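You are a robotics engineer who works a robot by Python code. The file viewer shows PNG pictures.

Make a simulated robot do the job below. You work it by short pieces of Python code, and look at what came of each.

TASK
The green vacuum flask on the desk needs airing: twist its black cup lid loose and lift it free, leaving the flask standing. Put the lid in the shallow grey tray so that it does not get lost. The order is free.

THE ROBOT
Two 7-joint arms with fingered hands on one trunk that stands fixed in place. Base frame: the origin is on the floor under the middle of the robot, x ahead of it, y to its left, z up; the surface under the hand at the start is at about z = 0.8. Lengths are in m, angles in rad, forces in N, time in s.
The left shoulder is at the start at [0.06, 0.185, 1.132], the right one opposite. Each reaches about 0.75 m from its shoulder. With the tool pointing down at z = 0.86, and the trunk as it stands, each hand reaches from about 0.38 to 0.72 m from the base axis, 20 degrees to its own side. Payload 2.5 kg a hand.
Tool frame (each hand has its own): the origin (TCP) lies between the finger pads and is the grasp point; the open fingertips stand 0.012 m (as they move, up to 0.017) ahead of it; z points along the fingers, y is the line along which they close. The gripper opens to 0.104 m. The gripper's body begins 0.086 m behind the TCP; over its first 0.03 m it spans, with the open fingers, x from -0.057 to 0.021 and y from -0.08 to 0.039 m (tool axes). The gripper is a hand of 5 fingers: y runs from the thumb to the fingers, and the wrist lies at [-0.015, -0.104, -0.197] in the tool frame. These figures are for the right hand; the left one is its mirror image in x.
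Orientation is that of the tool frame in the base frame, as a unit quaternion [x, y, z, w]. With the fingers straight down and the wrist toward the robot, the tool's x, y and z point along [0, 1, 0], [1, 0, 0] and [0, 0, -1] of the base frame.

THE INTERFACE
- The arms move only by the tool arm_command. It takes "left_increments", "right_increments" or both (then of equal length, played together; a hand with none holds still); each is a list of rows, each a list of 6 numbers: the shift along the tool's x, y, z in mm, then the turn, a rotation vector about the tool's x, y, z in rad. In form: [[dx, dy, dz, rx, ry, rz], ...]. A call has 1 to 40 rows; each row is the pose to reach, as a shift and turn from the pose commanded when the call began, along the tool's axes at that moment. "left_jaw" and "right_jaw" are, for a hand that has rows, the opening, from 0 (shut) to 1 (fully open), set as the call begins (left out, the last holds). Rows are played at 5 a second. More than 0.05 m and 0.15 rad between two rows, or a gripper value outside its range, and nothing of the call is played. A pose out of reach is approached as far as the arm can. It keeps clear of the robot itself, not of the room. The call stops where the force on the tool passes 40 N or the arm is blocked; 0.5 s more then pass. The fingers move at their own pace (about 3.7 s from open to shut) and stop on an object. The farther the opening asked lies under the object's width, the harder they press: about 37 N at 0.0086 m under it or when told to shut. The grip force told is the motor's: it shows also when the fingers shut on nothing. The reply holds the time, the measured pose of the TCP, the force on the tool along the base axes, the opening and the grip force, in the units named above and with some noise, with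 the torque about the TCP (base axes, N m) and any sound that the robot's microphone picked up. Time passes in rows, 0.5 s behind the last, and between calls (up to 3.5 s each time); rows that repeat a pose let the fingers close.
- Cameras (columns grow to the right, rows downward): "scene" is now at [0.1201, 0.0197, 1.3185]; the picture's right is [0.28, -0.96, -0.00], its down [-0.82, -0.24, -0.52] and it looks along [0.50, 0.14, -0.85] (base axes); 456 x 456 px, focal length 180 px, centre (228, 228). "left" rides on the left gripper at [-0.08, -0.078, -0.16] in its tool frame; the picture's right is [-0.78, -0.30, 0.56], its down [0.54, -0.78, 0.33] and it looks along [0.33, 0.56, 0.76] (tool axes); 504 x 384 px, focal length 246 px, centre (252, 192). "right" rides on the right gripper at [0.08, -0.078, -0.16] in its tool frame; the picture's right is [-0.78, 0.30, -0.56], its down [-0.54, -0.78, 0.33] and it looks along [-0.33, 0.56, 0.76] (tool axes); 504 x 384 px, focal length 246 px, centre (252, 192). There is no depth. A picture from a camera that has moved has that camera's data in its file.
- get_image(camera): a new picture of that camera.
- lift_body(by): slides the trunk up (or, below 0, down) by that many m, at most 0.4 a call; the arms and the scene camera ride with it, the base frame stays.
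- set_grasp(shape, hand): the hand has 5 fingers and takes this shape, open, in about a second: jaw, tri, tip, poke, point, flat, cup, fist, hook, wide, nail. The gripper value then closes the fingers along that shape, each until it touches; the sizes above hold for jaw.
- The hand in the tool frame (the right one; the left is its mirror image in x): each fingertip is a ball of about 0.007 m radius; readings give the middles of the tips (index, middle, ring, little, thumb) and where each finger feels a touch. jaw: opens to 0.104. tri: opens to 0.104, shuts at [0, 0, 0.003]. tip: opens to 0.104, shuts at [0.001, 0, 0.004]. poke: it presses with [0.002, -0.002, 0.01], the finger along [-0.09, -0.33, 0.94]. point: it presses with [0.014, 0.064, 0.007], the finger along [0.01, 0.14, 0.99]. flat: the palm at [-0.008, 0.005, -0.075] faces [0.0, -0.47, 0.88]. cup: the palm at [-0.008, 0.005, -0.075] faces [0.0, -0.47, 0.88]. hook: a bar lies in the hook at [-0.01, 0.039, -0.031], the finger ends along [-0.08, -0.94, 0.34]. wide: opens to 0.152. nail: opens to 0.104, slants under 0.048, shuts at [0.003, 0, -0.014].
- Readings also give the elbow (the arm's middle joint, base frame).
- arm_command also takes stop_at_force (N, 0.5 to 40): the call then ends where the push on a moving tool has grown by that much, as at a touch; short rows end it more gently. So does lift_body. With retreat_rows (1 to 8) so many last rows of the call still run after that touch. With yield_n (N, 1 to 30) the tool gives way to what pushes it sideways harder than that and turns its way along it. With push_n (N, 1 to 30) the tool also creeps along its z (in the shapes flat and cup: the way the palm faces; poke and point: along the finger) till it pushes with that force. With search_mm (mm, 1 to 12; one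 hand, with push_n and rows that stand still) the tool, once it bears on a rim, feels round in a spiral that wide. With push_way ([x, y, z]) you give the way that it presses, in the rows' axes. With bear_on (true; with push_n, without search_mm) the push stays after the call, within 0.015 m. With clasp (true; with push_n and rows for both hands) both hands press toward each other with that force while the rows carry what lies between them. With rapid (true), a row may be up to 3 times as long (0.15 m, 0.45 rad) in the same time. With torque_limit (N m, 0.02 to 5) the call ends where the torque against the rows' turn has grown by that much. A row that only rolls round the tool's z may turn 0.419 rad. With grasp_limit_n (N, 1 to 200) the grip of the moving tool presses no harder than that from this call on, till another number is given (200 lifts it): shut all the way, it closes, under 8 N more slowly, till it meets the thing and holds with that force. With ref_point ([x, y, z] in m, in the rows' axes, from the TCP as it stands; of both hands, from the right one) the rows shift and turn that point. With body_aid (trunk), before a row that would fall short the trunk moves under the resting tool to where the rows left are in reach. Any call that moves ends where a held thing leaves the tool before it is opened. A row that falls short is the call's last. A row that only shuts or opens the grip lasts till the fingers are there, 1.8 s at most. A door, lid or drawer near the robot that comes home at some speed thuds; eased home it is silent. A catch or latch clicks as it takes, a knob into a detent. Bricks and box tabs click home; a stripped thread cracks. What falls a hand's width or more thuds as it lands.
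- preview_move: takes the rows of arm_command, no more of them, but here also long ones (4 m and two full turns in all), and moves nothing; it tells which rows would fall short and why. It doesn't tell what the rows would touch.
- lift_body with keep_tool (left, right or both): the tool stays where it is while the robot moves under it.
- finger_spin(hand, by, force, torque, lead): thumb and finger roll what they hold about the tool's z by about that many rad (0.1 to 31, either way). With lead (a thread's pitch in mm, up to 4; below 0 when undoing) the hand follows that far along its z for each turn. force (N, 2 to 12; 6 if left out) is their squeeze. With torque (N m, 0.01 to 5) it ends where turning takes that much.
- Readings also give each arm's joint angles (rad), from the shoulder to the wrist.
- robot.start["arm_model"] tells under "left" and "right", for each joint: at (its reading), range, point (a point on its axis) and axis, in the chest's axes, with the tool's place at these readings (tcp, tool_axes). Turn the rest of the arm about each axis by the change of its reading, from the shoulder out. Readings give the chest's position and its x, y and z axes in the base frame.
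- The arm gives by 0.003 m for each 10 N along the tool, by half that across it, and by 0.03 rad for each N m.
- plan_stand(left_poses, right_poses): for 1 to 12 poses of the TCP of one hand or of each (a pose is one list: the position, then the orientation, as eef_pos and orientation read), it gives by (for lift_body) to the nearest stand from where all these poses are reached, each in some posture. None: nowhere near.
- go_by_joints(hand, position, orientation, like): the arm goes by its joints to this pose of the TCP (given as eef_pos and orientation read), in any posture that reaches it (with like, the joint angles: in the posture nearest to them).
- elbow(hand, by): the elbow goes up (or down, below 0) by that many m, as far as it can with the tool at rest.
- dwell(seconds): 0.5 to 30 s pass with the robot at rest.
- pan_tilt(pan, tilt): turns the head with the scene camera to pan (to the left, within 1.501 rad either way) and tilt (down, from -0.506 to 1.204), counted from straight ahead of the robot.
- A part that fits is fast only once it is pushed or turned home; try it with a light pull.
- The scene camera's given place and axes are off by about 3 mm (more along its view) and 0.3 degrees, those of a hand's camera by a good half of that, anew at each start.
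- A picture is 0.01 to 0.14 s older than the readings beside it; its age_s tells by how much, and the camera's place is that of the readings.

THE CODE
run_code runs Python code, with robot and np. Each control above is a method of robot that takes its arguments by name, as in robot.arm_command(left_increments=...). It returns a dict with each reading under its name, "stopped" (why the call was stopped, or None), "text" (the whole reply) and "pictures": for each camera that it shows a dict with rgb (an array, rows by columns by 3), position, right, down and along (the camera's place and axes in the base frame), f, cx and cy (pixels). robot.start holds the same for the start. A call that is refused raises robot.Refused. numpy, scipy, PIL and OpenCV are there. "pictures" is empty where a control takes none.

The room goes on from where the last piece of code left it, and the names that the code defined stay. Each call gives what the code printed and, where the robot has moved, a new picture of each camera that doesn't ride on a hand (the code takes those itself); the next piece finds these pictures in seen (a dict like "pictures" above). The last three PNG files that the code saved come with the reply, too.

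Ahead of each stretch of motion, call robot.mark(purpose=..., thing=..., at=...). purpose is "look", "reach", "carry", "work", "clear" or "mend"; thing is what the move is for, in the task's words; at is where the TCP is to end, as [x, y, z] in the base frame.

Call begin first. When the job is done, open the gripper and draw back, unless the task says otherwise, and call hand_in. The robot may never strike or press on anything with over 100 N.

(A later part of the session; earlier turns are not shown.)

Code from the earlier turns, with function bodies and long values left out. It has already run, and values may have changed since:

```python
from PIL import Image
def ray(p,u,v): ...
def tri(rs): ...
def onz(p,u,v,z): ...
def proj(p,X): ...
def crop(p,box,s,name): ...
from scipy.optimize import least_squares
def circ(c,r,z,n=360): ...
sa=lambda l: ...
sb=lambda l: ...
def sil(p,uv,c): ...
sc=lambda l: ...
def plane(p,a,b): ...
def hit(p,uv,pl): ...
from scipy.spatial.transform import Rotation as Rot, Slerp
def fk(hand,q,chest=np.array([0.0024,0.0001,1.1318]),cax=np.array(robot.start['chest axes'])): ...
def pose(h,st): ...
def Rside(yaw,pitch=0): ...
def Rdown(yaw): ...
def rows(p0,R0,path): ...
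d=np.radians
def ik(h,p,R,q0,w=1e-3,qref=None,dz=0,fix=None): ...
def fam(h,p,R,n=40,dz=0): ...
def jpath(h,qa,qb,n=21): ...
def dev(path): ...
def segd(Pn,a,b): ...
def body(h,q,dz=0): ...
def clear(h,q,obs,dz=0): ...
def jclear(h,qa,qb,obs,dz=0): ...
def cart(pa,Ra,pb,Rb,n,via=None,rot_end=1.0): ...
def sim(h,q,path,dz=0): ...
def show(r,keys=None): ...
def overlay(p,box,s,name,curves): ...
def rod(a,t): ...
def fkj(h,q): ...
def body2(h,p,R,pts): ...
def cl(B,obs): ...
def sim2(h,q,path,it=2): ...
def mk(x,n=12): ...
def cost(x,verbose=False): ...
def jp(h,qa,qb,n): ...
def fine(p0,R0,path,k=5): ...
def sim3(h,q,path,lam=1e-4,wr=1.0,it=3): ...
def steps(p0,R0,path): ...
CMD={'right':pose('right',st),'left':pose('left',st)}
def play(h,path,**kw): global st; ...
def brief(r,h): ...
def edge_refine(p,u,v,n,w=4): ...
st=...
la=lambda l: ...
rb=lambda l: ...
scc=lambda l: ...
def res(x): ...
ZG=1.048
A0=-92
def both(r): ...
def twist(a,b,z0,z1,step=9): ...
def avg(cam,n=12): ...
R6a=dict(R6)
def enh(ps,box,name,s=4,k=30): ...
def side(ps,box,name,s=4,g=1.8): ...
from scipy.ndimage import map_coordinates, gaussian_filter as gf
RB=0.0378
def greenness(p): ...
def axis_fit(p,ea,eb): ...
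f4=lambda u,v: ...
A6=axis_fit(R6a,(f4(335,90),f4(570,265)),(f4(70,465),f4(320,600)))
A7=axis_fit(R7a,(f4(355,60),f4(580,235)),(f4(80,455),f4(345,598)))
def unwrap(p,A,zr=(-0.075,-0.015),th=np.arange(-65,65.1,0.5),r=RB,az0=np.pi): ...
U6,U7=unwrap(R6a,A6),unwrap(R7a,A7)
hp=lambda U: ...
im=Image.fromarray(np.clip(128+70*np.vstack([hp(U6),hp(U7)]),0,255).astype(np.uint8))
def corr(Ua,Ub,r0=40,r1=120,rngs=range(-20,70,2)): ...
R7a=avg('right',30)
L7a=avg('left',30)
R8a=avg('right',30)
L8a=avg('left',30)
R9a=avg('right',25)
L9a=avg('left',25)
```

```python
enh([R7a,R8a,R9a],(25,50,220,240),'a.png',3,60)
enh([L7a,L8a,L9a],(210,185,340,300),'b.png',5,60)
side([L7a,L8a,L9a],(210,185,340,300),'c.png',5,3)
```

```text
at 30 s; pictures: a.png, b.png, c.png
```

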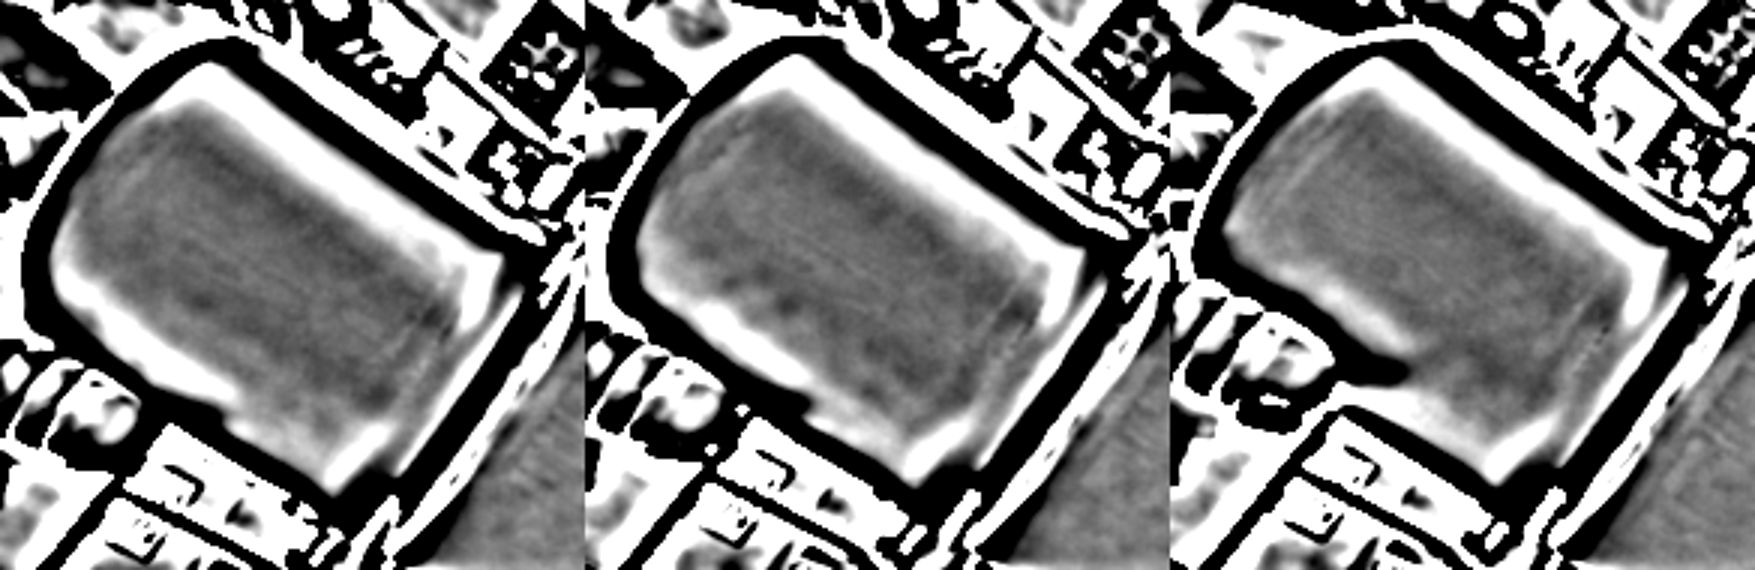

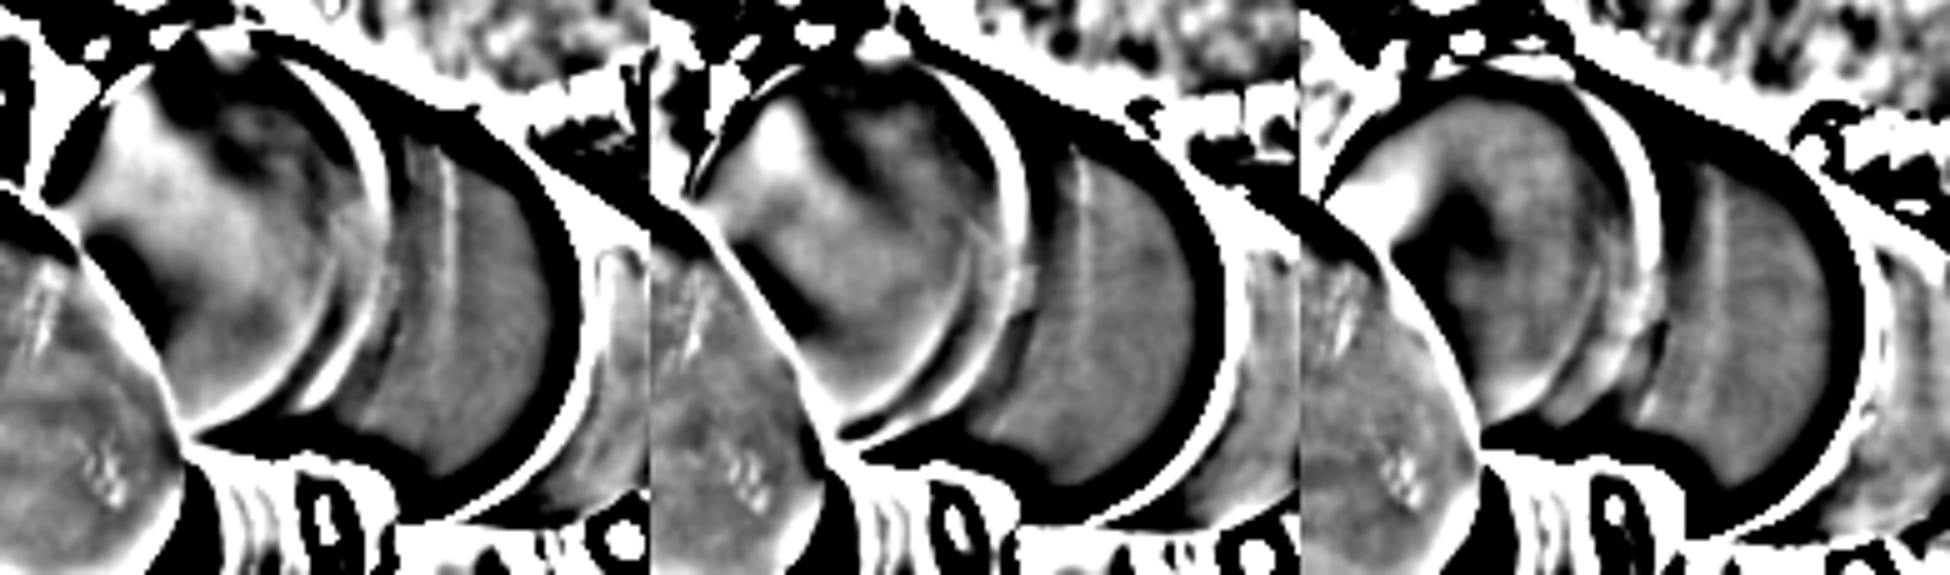

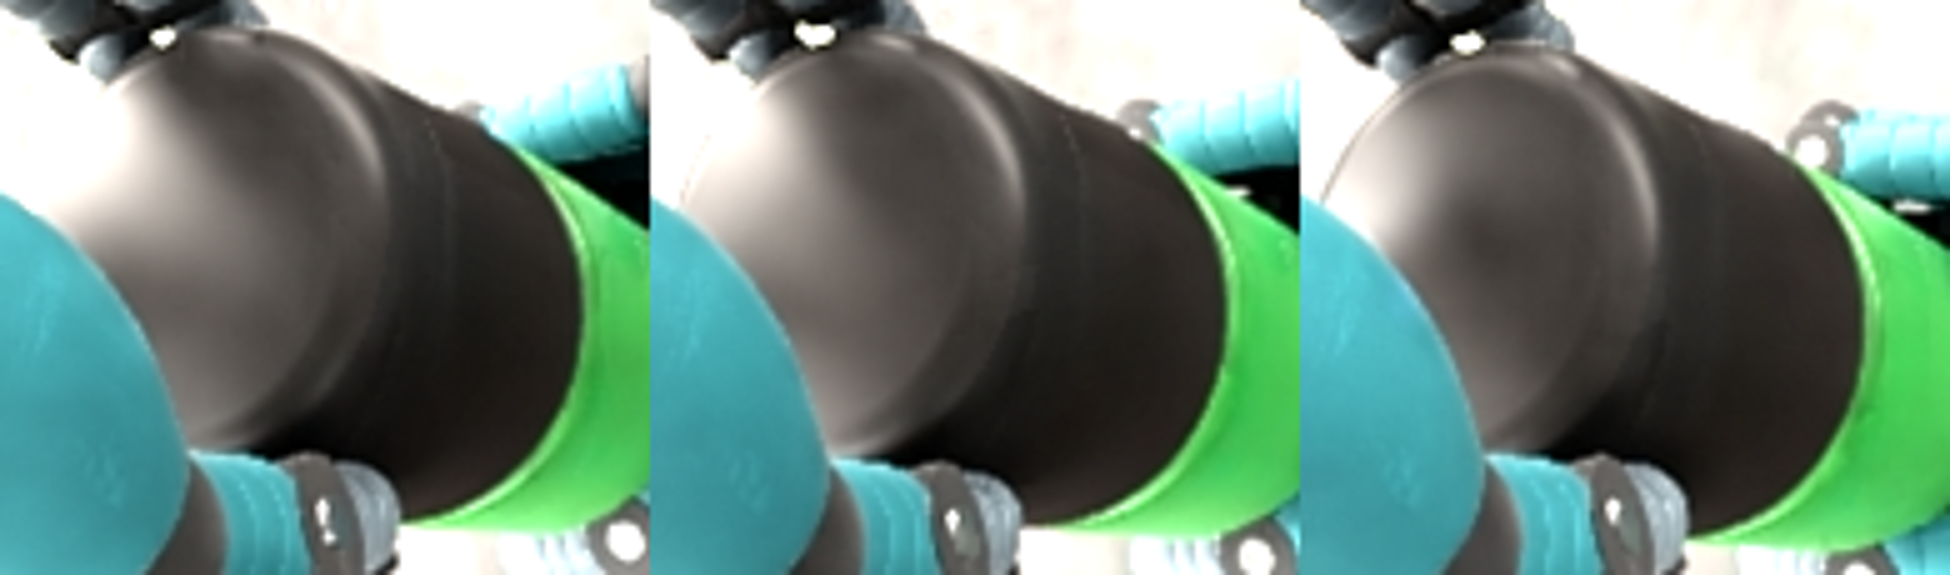

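```python
CL=np.array([0.503,-0.135])
both(play('left',twist(A0+44,A0+60,ZG+0.0004,ZG+0.0006,4),torque_limit=1.5))
print(st['right_fingertips'],st['left_fingertips'])
R10a=avg('right',15);L10a=avg('left',15)
side([R9a,R10a],(20,50,400,370),'a.png',2,1.5)
side([L9a,L10a],(180,140,420,340),'b.png',3,2)
```

```text
err [-0.0024 -0.0064  0.0022] [-0.0049 -0.0119  0.0035]
t 31.3 stopped: None
   left_eef_pos: [0.5006, -0.1414, 1.0508]
   left_orientation: [0.875, 0.483, -0.004, 0.005]
   left_wrist_force: [-3.3, -8.2, 0.2]
   left_ft_torque: [0.02, 0.08, 0.12]
   left_width: 0.0455
   left_grip_force: 37.3
   left_touch: [[-0.0052, 0.029, 0.0035], [0.0113, 0.0323, 0.0027], -, -, [-0.0172, -0.0277, 0.001]]
   left_joint angles: [1.663, 0.009, -1.784, 1.333, 1.187, -0.939, 0.962]
   right_eef_pos: [0.5132, -0.124, 0.9308]
   right_orientation: [0.695, 0.163, 0.685, -0.148]
   right_wrist_force: [5.2, 10.3, 0.2]
   right_ft_torque: [-0.94, 0.25, -0.14]
   right_width: 0.0495
   right_grip_force: 37.1
   right_touch: [[0.0081, 0.0339, -0.0062], [-0.0098, 0.0284, 0.0014], [-0.0283, 0.0302, -0.0031], [-0.0442, 0.0303, -0.035], [0.0007, -0.0366, -0.009]]
   right_joint angles: [0.169, 0.382, -0.904, 1.403, -1.405, -1.012, -2.761]
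   left joints allow a turn about the tool's z of: [1.047, -0.873]
[[0.0069, 0.0327, 0.004], [-0.0097, 0.0314, 0.004], [-0.0281, 0.0335, 0.0002], [-0.0421, 0.0449, -0.0126], [0.0, -0.0367, 0.0015]] [[-0.0062, 0.0333, 0.004], [0.0108, 0.0355, 0.0034], [0.0256, -0.005, -0.0663], [0.0372, -0.0056, -0.0714], [-0.0208, -0.0299, 0.0017]]
right noise 5.424480769928255 None
left noise 5.07271357610352 None
at 31 s; pictures: scene, a.png, b.png
```

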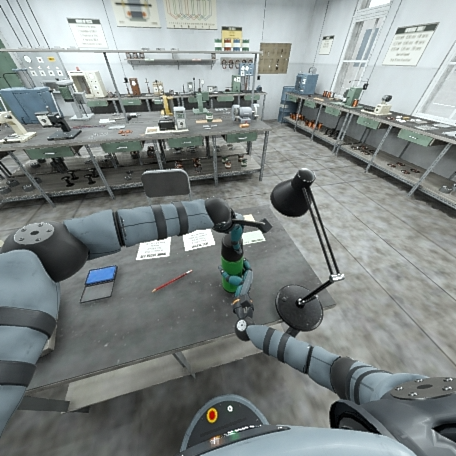

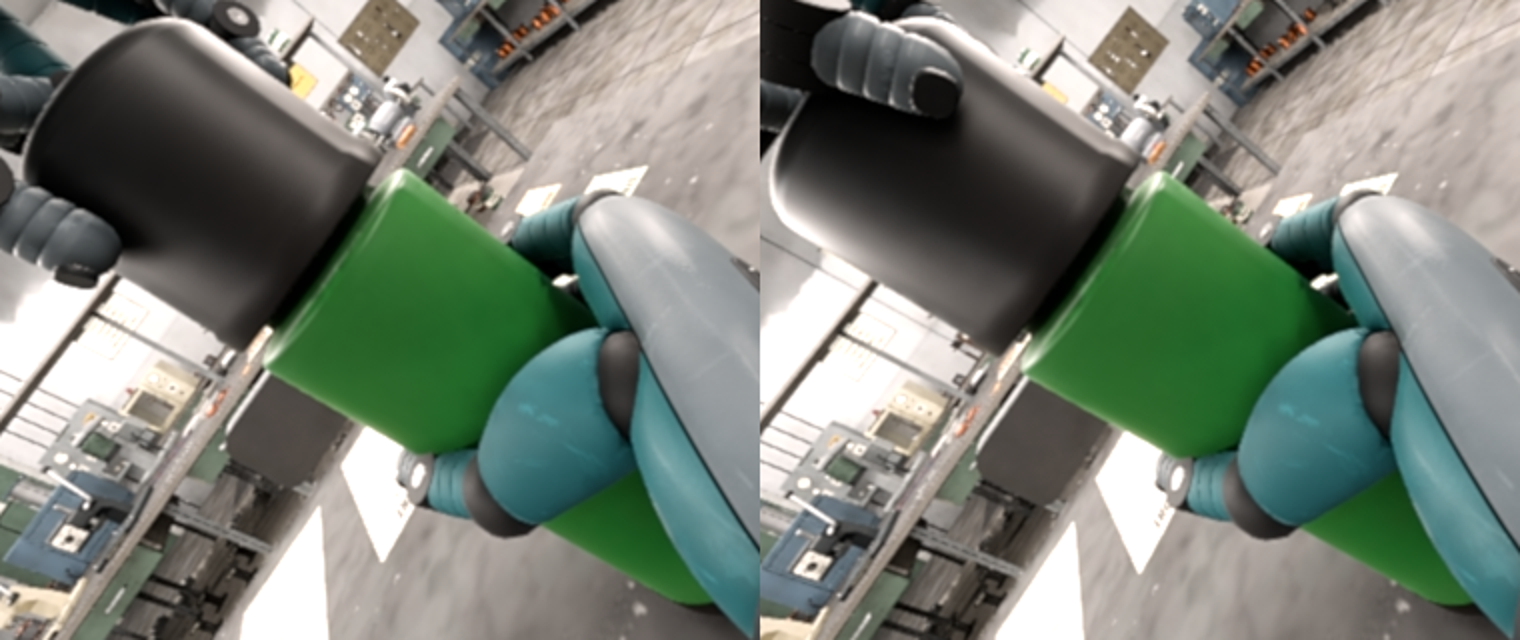

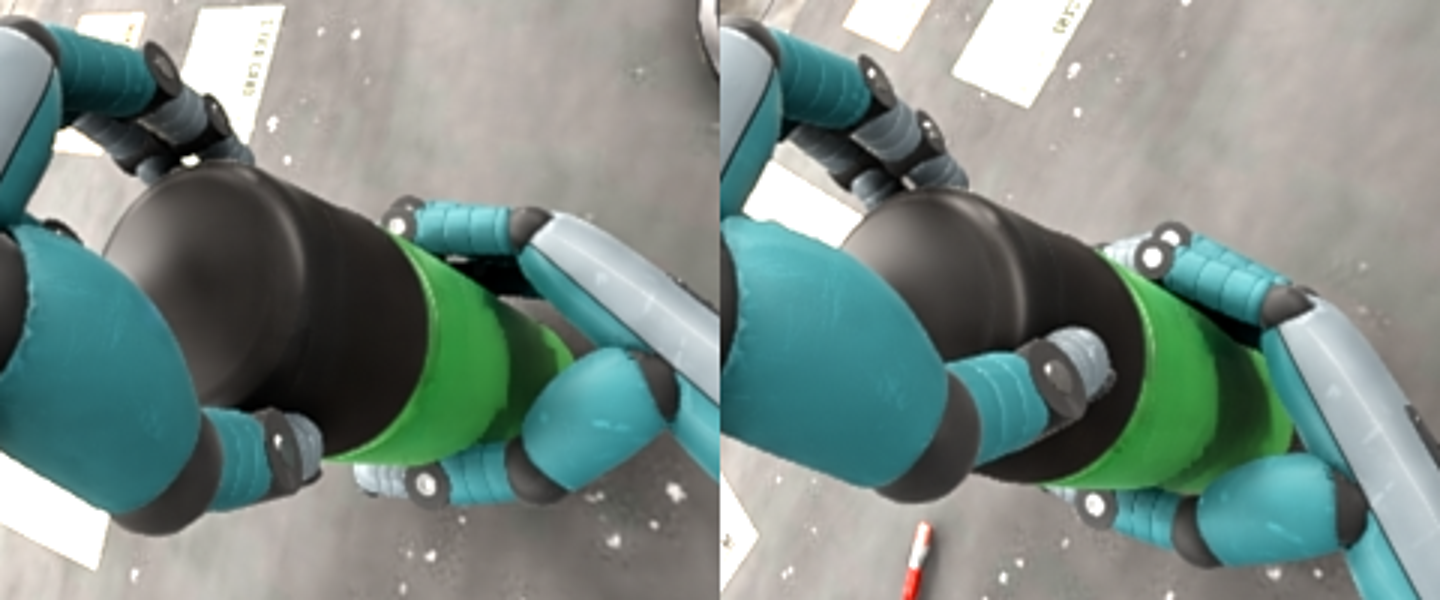

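```python
robot.mark(purpose="mend",thing="black cup lid",at=[0.501,-0.137,ZG])
brief(play('left',[CMD['left']],left_jaw=0.9),'left')
if st['left_width']>0.08 and np.linalg.norm(st['left_wrist_force'])<3:
    CL=np.array([0.502,-0.136])
    both(play('left',twist(A0+60,A0,ZG,ZG,15)))
    print(st['left_fingertips'])
R11a=avg('right',10);L11a=avg('left',10)
def u8(p):
    q=dict(p);q['rgb']=np.clip(p['rgb']*1.5,0,255).astype(np.uint8);return q
lidc=lambda c,dz=0:[circ(c,0.0328,1.0644+dz),circ(c,0.037,1.0013+dz)]
overlay(u8(L11a),(190,160,390,330),5,'a.png',lidc(CL));overlay(u8(R11a),(0,30,400,370),3,'b.png',lidc(CL))
```

```text
err [-0.0024 -0.0068  0.0021] [-0.0031 -0.0109  0.0018]
t 33.6 stopped: None
   left_eef_pos: [0.5006, -0.1418, 1.0507]
   left_orientation: [0.875, 0.484, -0.004, 0.004]
   left_wrist_force: [-0.1, 0.5, -0.3]
   left_mean force: [-3.01, -4.13, 0.78]
   left_ft_torque: [-0.01, 0.0, 0.0]
   left_width: 0.094
   left_grip_force: 0.0
   left_shape: tri
   left_fingertips: [[-0.009, 0.0531, 0.0036], [0.0091, 0.0555, 0.0039], [0.0254, -0.0068, -0.0572], [0.0375, -0.0078, -0.0621], [-0.0003, -0.0556, 0.0026]]
   left_joint angles: [1.66, 0.012, -1.78, 1.333, 1.185, -0.941, 0.96]
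   left_elbow: [0.3305, 0.168, 1.2918]
   left joints allow a turn about the tool's z of: [1.047, -0.873]
err [ 0.0004 -0.0015  0.0016] [-0.     -0.002   0.0011]
t 35.4 stopped: None
   left_eef_pos: [0.5024, -0.1375, 1.0496]
   left_orientation: [1.0, -0.018, -0.001, 0.0]
   left_wrist_force: [0.4, -1.3, 0.2]
   left_ft_torque: [-0.01, -0.01, 0.03]
   left_width: 0.0941
   left_grip_force: 0.1
   left_touch: [[-0.0083, 0.043, -0.0156], -, -, -, -]
   left_joint angles: [1.461, -0.101, -1.417, 0.71, 1.869, -1.162, -0.906]
   right_eef_pos: [0.5144, -0.1284, 0.932]
   right_orientation: [0.692, 0.154, 0.689, -0.152]
   right_wrist_force: [-0.1, 2.1, 0.2]
   right_ft_torque: [-0.29, 0.04, -0.06]
   right_width: 0.0497
   right_grip_force: 36.8
   right_touch: [[0.0071, 0.0352, -0.0073], [-0.0102, 0.0292, 0.0008], [-0.0282, 0.0296, -0.003], [-0.0443, 0.0316, -0.0323], [0.0011, -0.0336, -0.0085]]
   right_joint angles: [0.164, 0.391, -0.899, 1.408, -1.401, -1.016, -2.738]
   left joints allow a turn about the tool's z of: [0.0, -1.92]
[[-0.0098, 0.0551, 0.0036], [0.0094, 0.0542, 0.0047], [0.0252, -0.0066, -0.0557], [0.0375, -0.0078, -0.0621], [-0.001, -0.0539, 0.0031]]
right noise 3.2034882118907384 None
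left noise 2.881676076589973 None
at 35 s; pictures: scene, a.png, b.png
```

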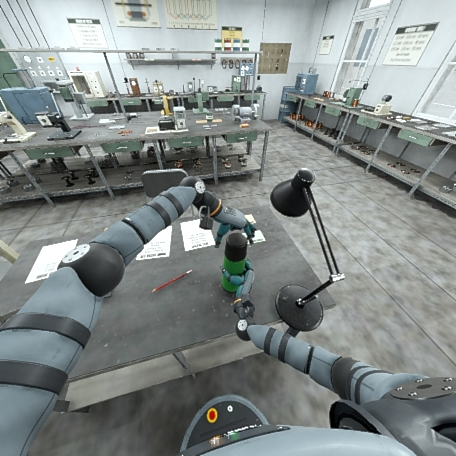

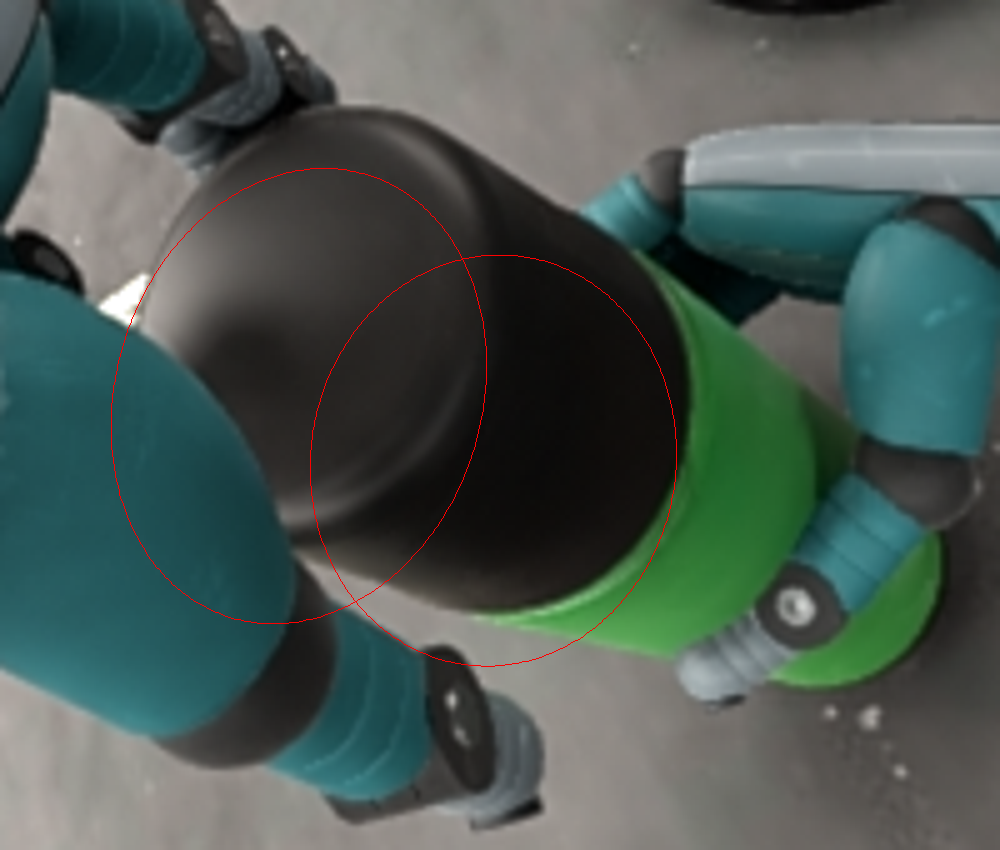

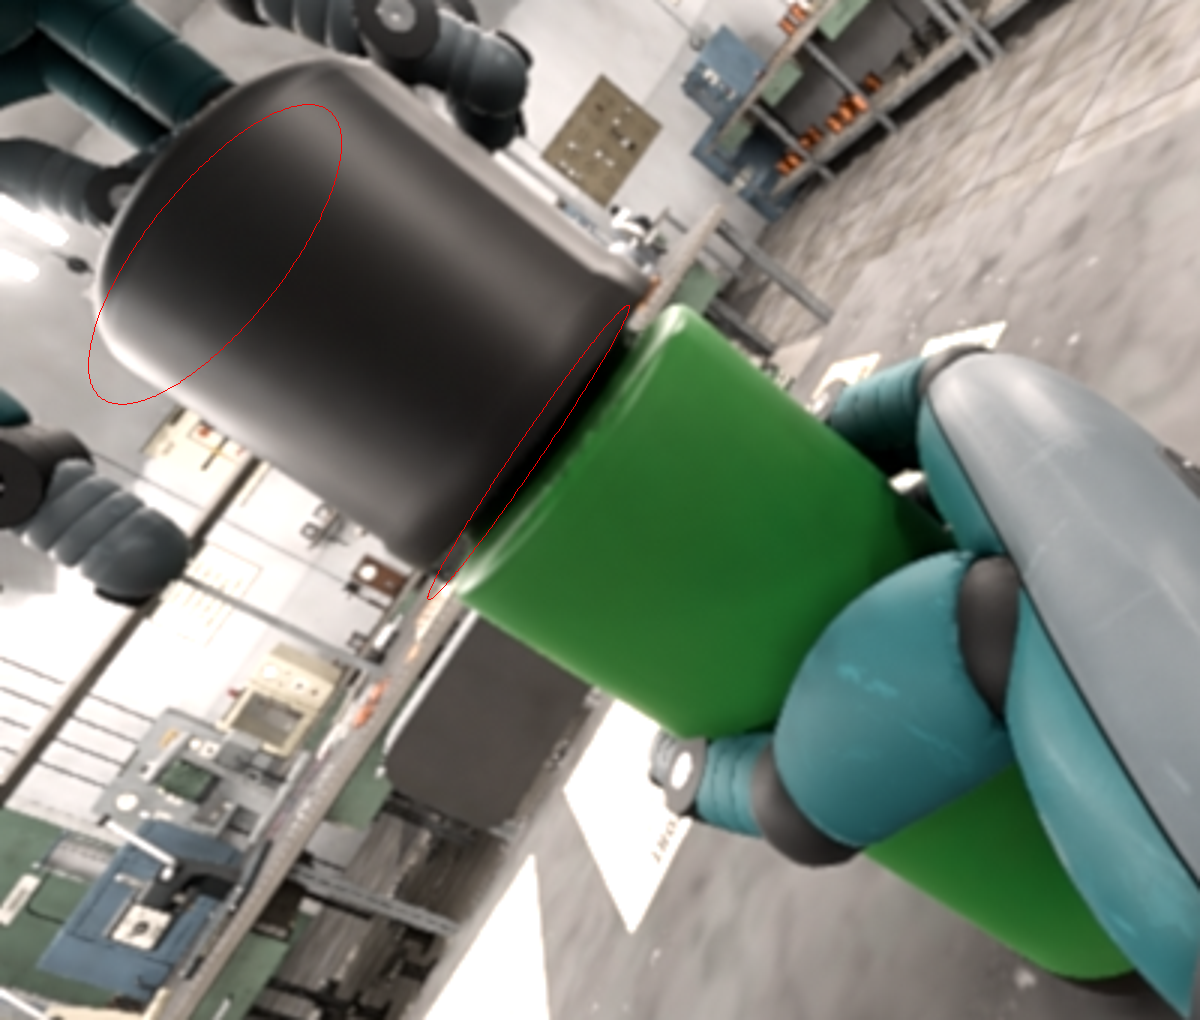

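```python
def fitc(obs,x0,r=None,z=None):
    def res(x):
        out=[]
        for p,uv in obs:
            pr=proj(p,circ(x[:2],r,z if z is not None else x[2],4000));out+=[np.linalg.norm(pr-u,axis=1).min() for u in uv]
        return np.array(out)
    s=least_squares(res,x0,x_scale=1e-3,diff_step=1e-4);return s.x,np.abs(s.fun).max()
la=lambda l:np.array(l)/5+[190,160];rb=lambda l:np.array(l)/3+[0,30]
print('top',fitc([(L11a,la([(150,275),(195,185),(270,125),(360,104),(410,115),(300,545)])),(R11a,rb([(95,290),(125,205),(200,115),(270,70),(330,55)]))],[0.5,-0.147,1.064],0.0328))
print('lidbot',fitc([(L11a,la([(640,255),(680,330),(690,410),(670,500),(620,565),(550,603),(480,612)])),(R11a,rb([(650,283),(425,575)]))],[0.5,-0.144,1.0],0.037))
print('base',fitc([(L11a,la([(940,545),(946,590),(925,640),(880,676),(820,688)])),(R11a,rb([(1070,982),(1110,995),(1150,992)]))],[0.5,-0.134],0.0375,0.806))
print(axis_fit(R11a,(rb((705,318)),rb((880,470))),(rb((475,605)),rb((660,722)))))
S11=robot.get_image(camera='scene')['pictures']['scene'];overlay(S11,(190,200,290,310),9,'a.png',[circ((0.5,-0.134),0.0375,0.806)])
side([L11a],(330,250,400,310),'b.png',12,2.5)
```

```text
top (array([ 0.4941, -0.1425,  1.0649]), np.float64(2.082211390327845))
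lidbot (array([ 0.4944, -0.1417,  1.0033]), np.float64(3.049328523584496))
base (array([ 0.4922, -0.1283]), np.float64(0.9172480327851619))
(array([ 0.4924, -0.1411,  1.0148]), array([-0.0208, -0.0537,  0.9983]))
at 35 s; pictures: a.png, b.png
```

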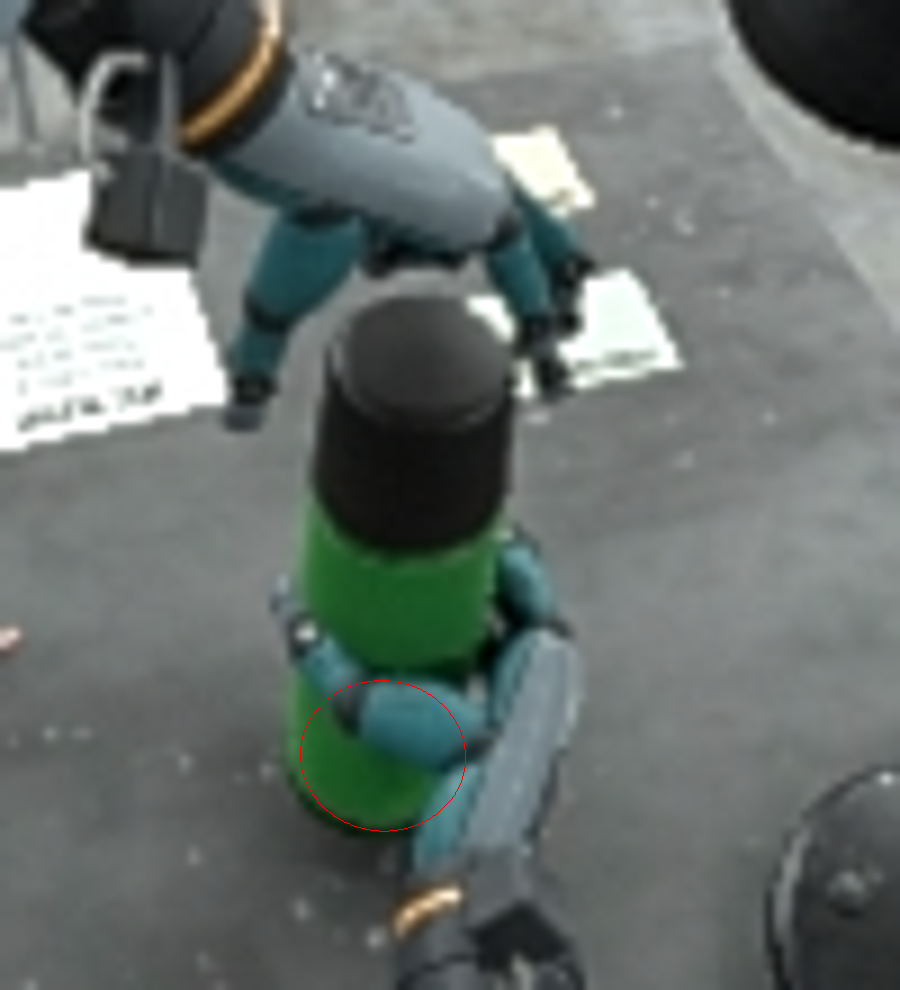

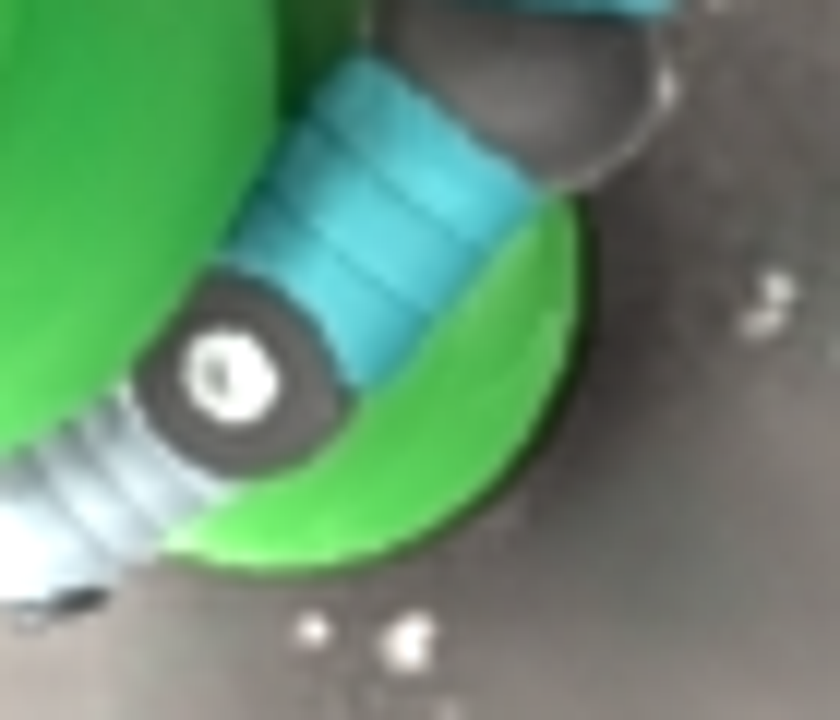

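```python
def play2(pl,pr,**kw):
    global st
    st=robot.arm_command(left_increments=rows(*CMD['left'],pl),right_increments=rows(*CMD['right'],pr),**kw)
    for h,path in (('left',pl),('right',pr)):
        CMD[h]=(np.array(path[-1][0]),path[-1][1]) if st['stopped'] is None else pose(h,st)
        pm,Rm=pose(h,st);print(h,'err',pm-path[-1][0],(path[-1][1].inv()*Rm).as_rotvec())
    return st
piv=np.array([0.4925,-0.166,0.805]);p0,R0=CMD['right']
pr=[(piv+Rot.from_rotvec([-0.055*t,0,0]).apply(p0-piv),Rot.from_rotvec([-0.055*t,0,0])*R0) for t in (0.2,0.45,0.7,0.9,1)]
CL=np.array([0.4935,-0.1285])
robot.mark(purpose="mend",thing="green vacuum flask",at=pr[-1][0].tolist())
both(play2(cart(*CMD['left'],np.r_[CL,1.045],Rdown(d(A0)),5),pr))
R12a=avg('right',6);L12a=avg('left',6)
overlay(u8(L12a),(190,160,390,330),5,'a.png',lidc(CL)+[circ(CL,0.0375,0.806)]);overlay(u8(R12a),(0,30,400,370),3,'b.png',lidc(CL)+[circ(CL,0.0375,0.806)])
```

```text
left err [-0.0005  0.0002 -0.0003] [ 0.0039 -0.0041 -0.0009]
right err [-0.001  -0.0002  0.0017] [-0.0026 -0.0017  0.0032]
t 36.8 stopped: None
   left_eef_pos: [0.493, -0.1283, 1.0447]
   left_orientation: [1.0, -0.017, -0.002, -0.002]
   left_wrist_force: [0.2, 0.0, 0.4]
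   left_ft_torque: [0.03, -0.03, 0.04]
   left_width: 0.0923
   left_grip_force: 0.1
   left_joint angles: [1.447, -0.031, -1.429, 0.841, 1.847, -1.134, -0.845]
   right_eef_pos: [0.5148, -0.1214, 0.9294]
   right_orientation: [0.695, 0.17, 0.685, -0.134]
   right_wrist_force: [-0.7, -0.4, 1.6]
   right_ft_torque: [-0.15, 0.09, -0.04]
   right_width: 0.0497
   right_grip_force: 36.7
   right_touch: [[0.0078, 0.035, -0.0072], [-0.0101, 0.0294, 0.0014], [-0.0271, 0.031, -0.0034], [-0.0436, 0.0304, -0.0341], [0.002, -0.0332, -0.0095]]
   right_joint angles: [0.175, 0.37, -0.909, 1.382, -1.419, -1.028, -2.775]
   left joints allow a turn about the tool's z of: [0.175, -2.094]
   right joints allow a turn about the tool's z of: [2.094, -1.571]
right noise 4.1920076487738145 None
left noise 2.9498107138922505 None
at 37 s; pictures: scene, a.png, b.png
```

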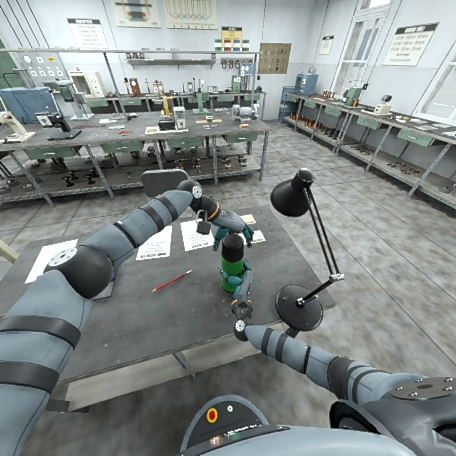

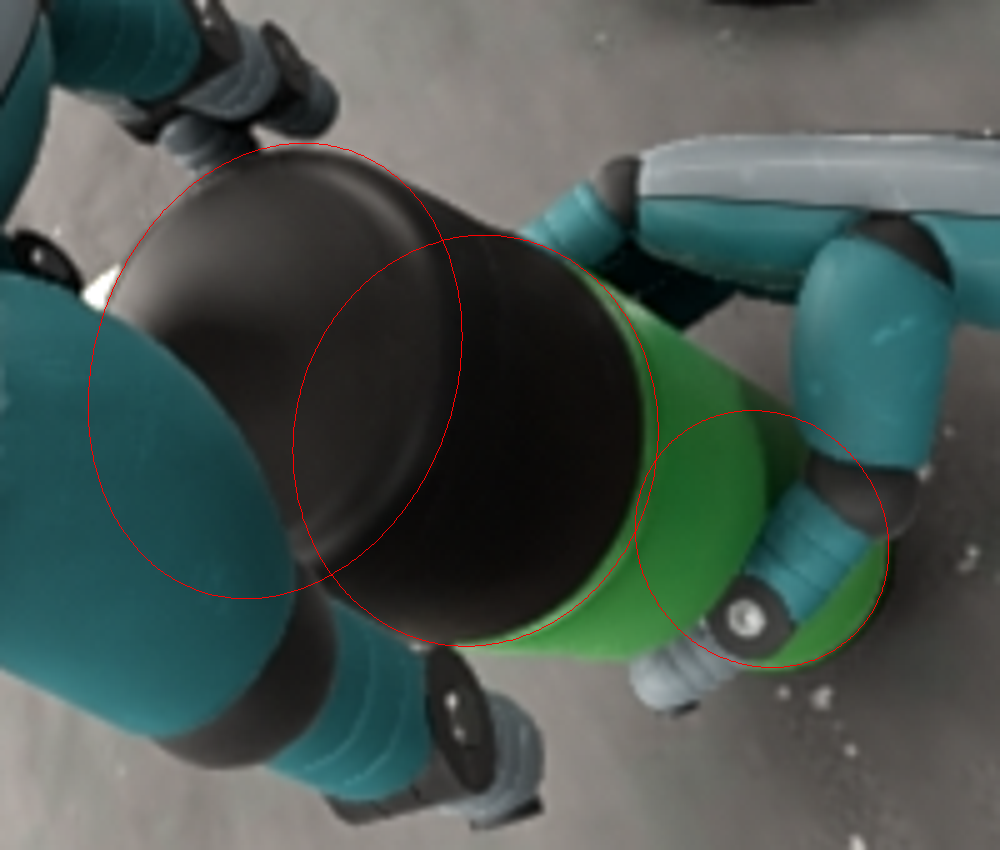

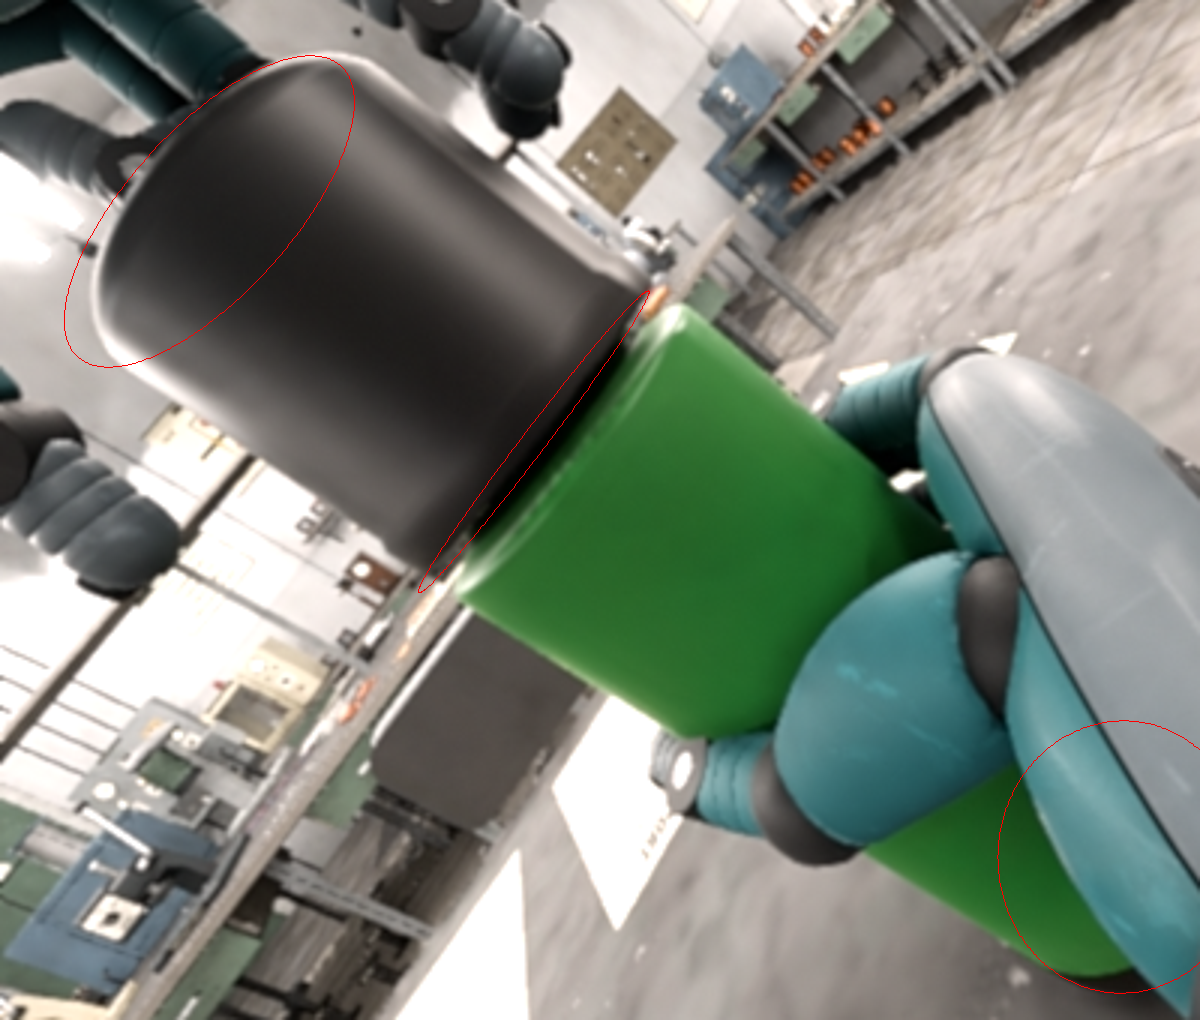

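```python
CL=np.array([0.4958,-0.131]);ZG=1.045
robot.mark(purpose="work",thing="black cup lid",at=[*CL.tolist(),ZG])
both(play('left',[(np.r_[CL,ZG],Rdown(d(A0)))]*2,left_jaw=0.0,grasp_limit_n=22))
print(st['left_fingertips'])
if np.linalg.norm(st['left_wrist_force'])<5 and st['left_grip_force']>15:
    both(play('left',twist(A0,20,ZG,ZG+0.001,7),torque_limit=0.6))
    print(st['left_fingertips'])
R13a=avg('right',6);L13a=avg('left',6)
side([R12a,R13a],(20,30,400,370),'a.png',2,1.5)
side([L12a,L13a],(180,140,420,340),'b.png',3,2)
```

```text
err [-0.0005  0.0006  0.0004] [ 0.0019 -0.004   0.0011]
t 37.7 stopped: None
   left_eef_pos: [0.4953, -0.1304, 1.0454]
   left_orientation: [1.0, -0.018, -0.002, -0.001]
   left_wrist_force: [-0.4, 0.6, 0.0]
   left_ft_torque: [-0.01, 0.01, 0.03]
   left_width: 0.0722
   left_grip_force: 0.0
   left_joint angles: [1.449, -0.052, -1.424, 0.806, 1.848, -1.141, -0.86]
   right_eef_pos: [0.5147, -0.1214, 0.9294]
   right_orientation: [0.695, 0.17, 0.685, -0.135]
   right_wrist_force: [-1.0, 0.4, 2.3]
   right_ft_torque: [-0.09, 0.06, -0.06]
   right_width: 0.0498
   right_grip_force: 37.1
   right_touch: [[0.0087, 0.0353, -0.0067], [-0.0102, 0.0288, 0.0], [-0.0276, 0.0318, -0.0031], [-0.0432, 0.0312, -0.0338], [0.0017, -0.0342, -0.0092]]
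   right_joint angles: [0.175, 0.37, -0.909, 1.382, -1.419, -1.028, -2.773]
   left joints allow a turn about the tool's z of: [0.175, -2.094]
[[-0.0093, 0.0449, 0.0046], [0.0088, 0.0448, 0.0044], [0.0252, -0.0066, -0.0557], [0.0375, -0.0078, -0.0621], [0.0, -0.043, 0.003]]
right noise 3.3611224413663554 None
left noise 3.7201731778679363 None
at 38 s; pictures: scene, a.png, b.png
```

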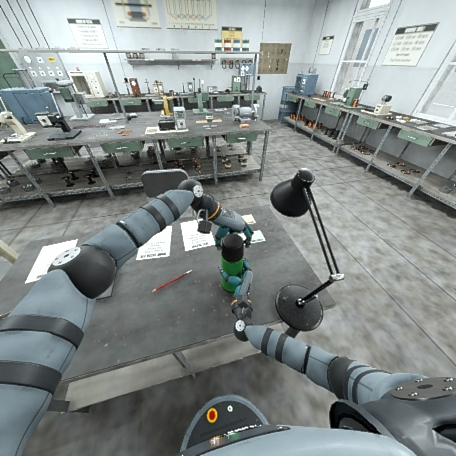

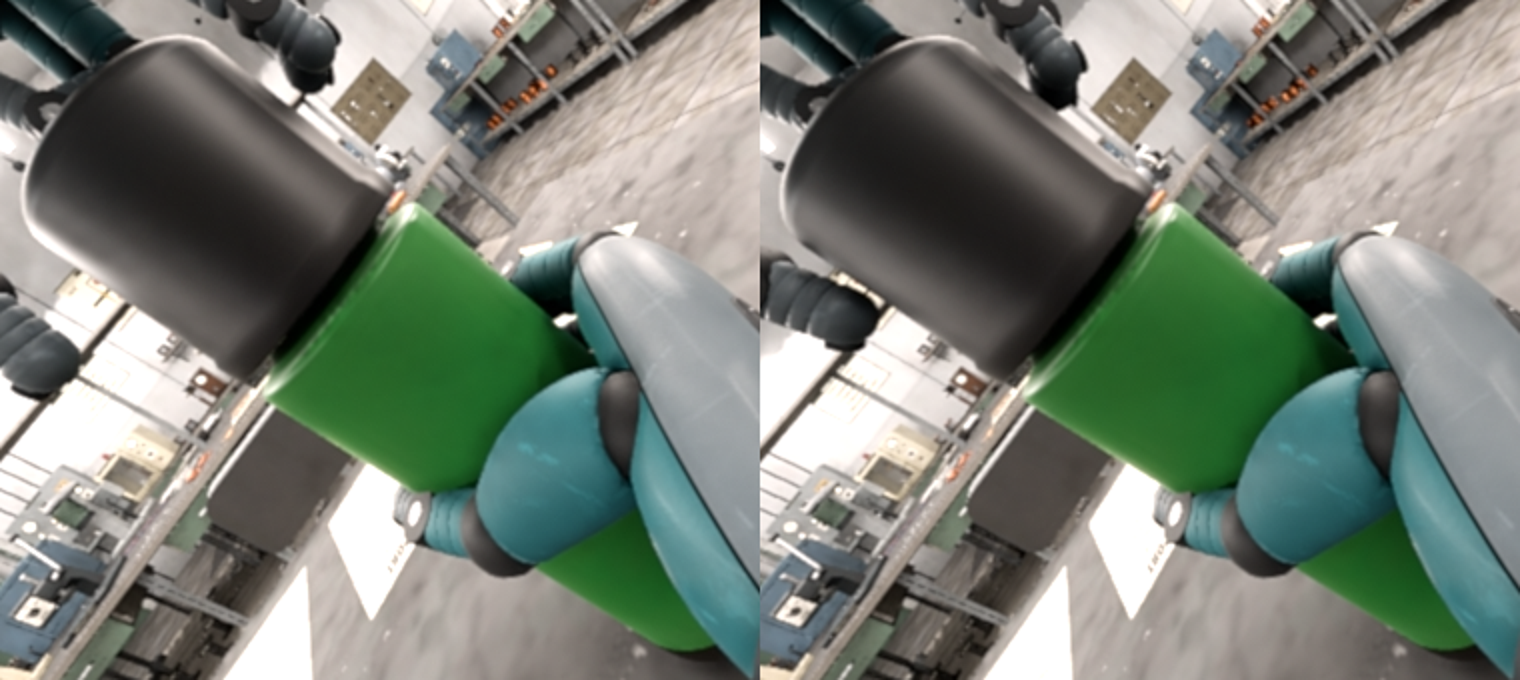

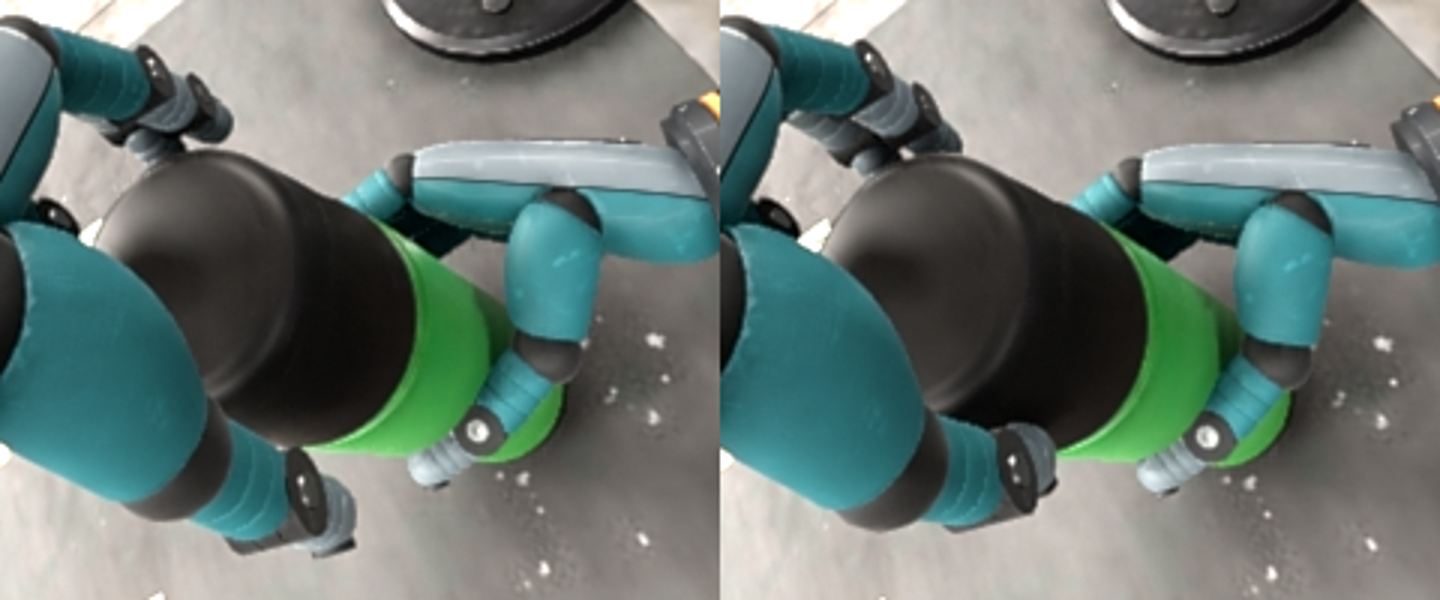

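```python
brief(play('left',[CMD['left']]*2,left_jaw=0.0),'left')
if np.linalg.norm(st['left_wrist_force'])<5 and st['left_grip_force']>15:
    both(play('left',twist(A0,20,ZG,ZG+0.001,7),torque_limit=0.6))
    print(st['left_fingertips'])
R13a=avg('right',6);L13a=avg('left',6)
side([R12a,R13a],(20,30,400,370),'a.png',2,1.5)
side([L12a,L13a],(180,140,420,340),'b.png',3,2)
```

```text
err [-0.0005  0.0011  0.0001] [ 0.0039 -0.0041 -0.0009]
t 38.6 stopped: None
   left_eef_pos: [0.4953, -0.1299, 1.0451]
   left_orientation: [1.0, -0.017, -0.002, -0.002]
   left_wrist_force: [-1.4, 0.6, 1.4]
   left_mean force: [0.14, -0.1, 0.01]
   left_ft_torque: [0.05, -0.01, 0.01]
   left_width: 0.0644
   left_grip_force: 21.7
   left_shape: tri
   left_fingertips: [[-0.0085, 0.04, 0.0042], [0.0092, 0.0409, 0.0039], [0.0255, -0.0071, -0.0599], [0.0361, -0.0086, -0.0649], [-0.0007, -0.0392, 0.0029]]
   left_touch: [[-0.0078, 0.0355, 0.0042], [0.0079, 0.0379, 0.0041], -, -, [-0.0004, -0.0353, 0.0028]]
   left_joint angles: [1.447, -0.051, -1.426, 0.806, 1.848, -1.141, -0.859]
   left_elbow: [0.3273, 0.1514, 1.2398]
   left joints allow a turn about the tool's z of: [0.175, -2.094]
err [ 0.0001 -0.0011 -0.0002] [ 0.001  -0.0056 -0.0019]
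t 42.4 stopped: None
   left_eef_pos: [0.4959, -0.1321, 1.0458]
   left_orientation: [0.573, 0.82, -0.002, 0.002]
   left_wrist_force: [1.9, -1.9, -0.6]
   left_ft_torque: [0.03, 0.0, -0.1]
   left_width: 0.061
   left_grip_force: 21.8
   left_touch: [[-0.0084, 0.0364, 0.0039], [0.0087, 0.0367, 0.0044], -, -, [0.0001, -0.0354, 0.0027]]
   left_joint angles: [1.517, -0.271, -1.606, 1.086, 0.89, -1.614, 1.71]
   right_eef_pos: [0.514, -0.1202, 0.9298]
   right_orientation: [0.694, 0.171, 0.686, -0.138]
   right_wrist_force: [-2.6, 2.6, 3.4]
   right_ft_torque: [-0.05, 0.03, 0.03]
   right_width: 0.0499
   right_grip_force: 37.0
   right_touch: [[0.0068, 0.0351, -0.0079], [-0.0099, 0.0285, 0.0009], [-0.027, 0.0303, -0.0029], [-0.0438, 0.0312, -0.0352], [-0.0002, -0.0342, -0.0075]]
   right_joint angles: [0.173, 0.37, -0.911, 1.389, -1.421, -1.026, -2.773]
   left joints allow a turn about the tool's z of: [2.094, -0.175]
[[-0.0085, 0.04, 0.0042], [0.0092, 0.0409, 0.0039], [0.0247, -0.0037, -0.0658], [0.037, -0.0052, -0.0714], [-0.0007, -0.0392, 0.0029]]
right noise 4.533476657052191 None
left noise 5.6836258273031675 None
at 42 s; pictures: scene, a.png, b.png
```

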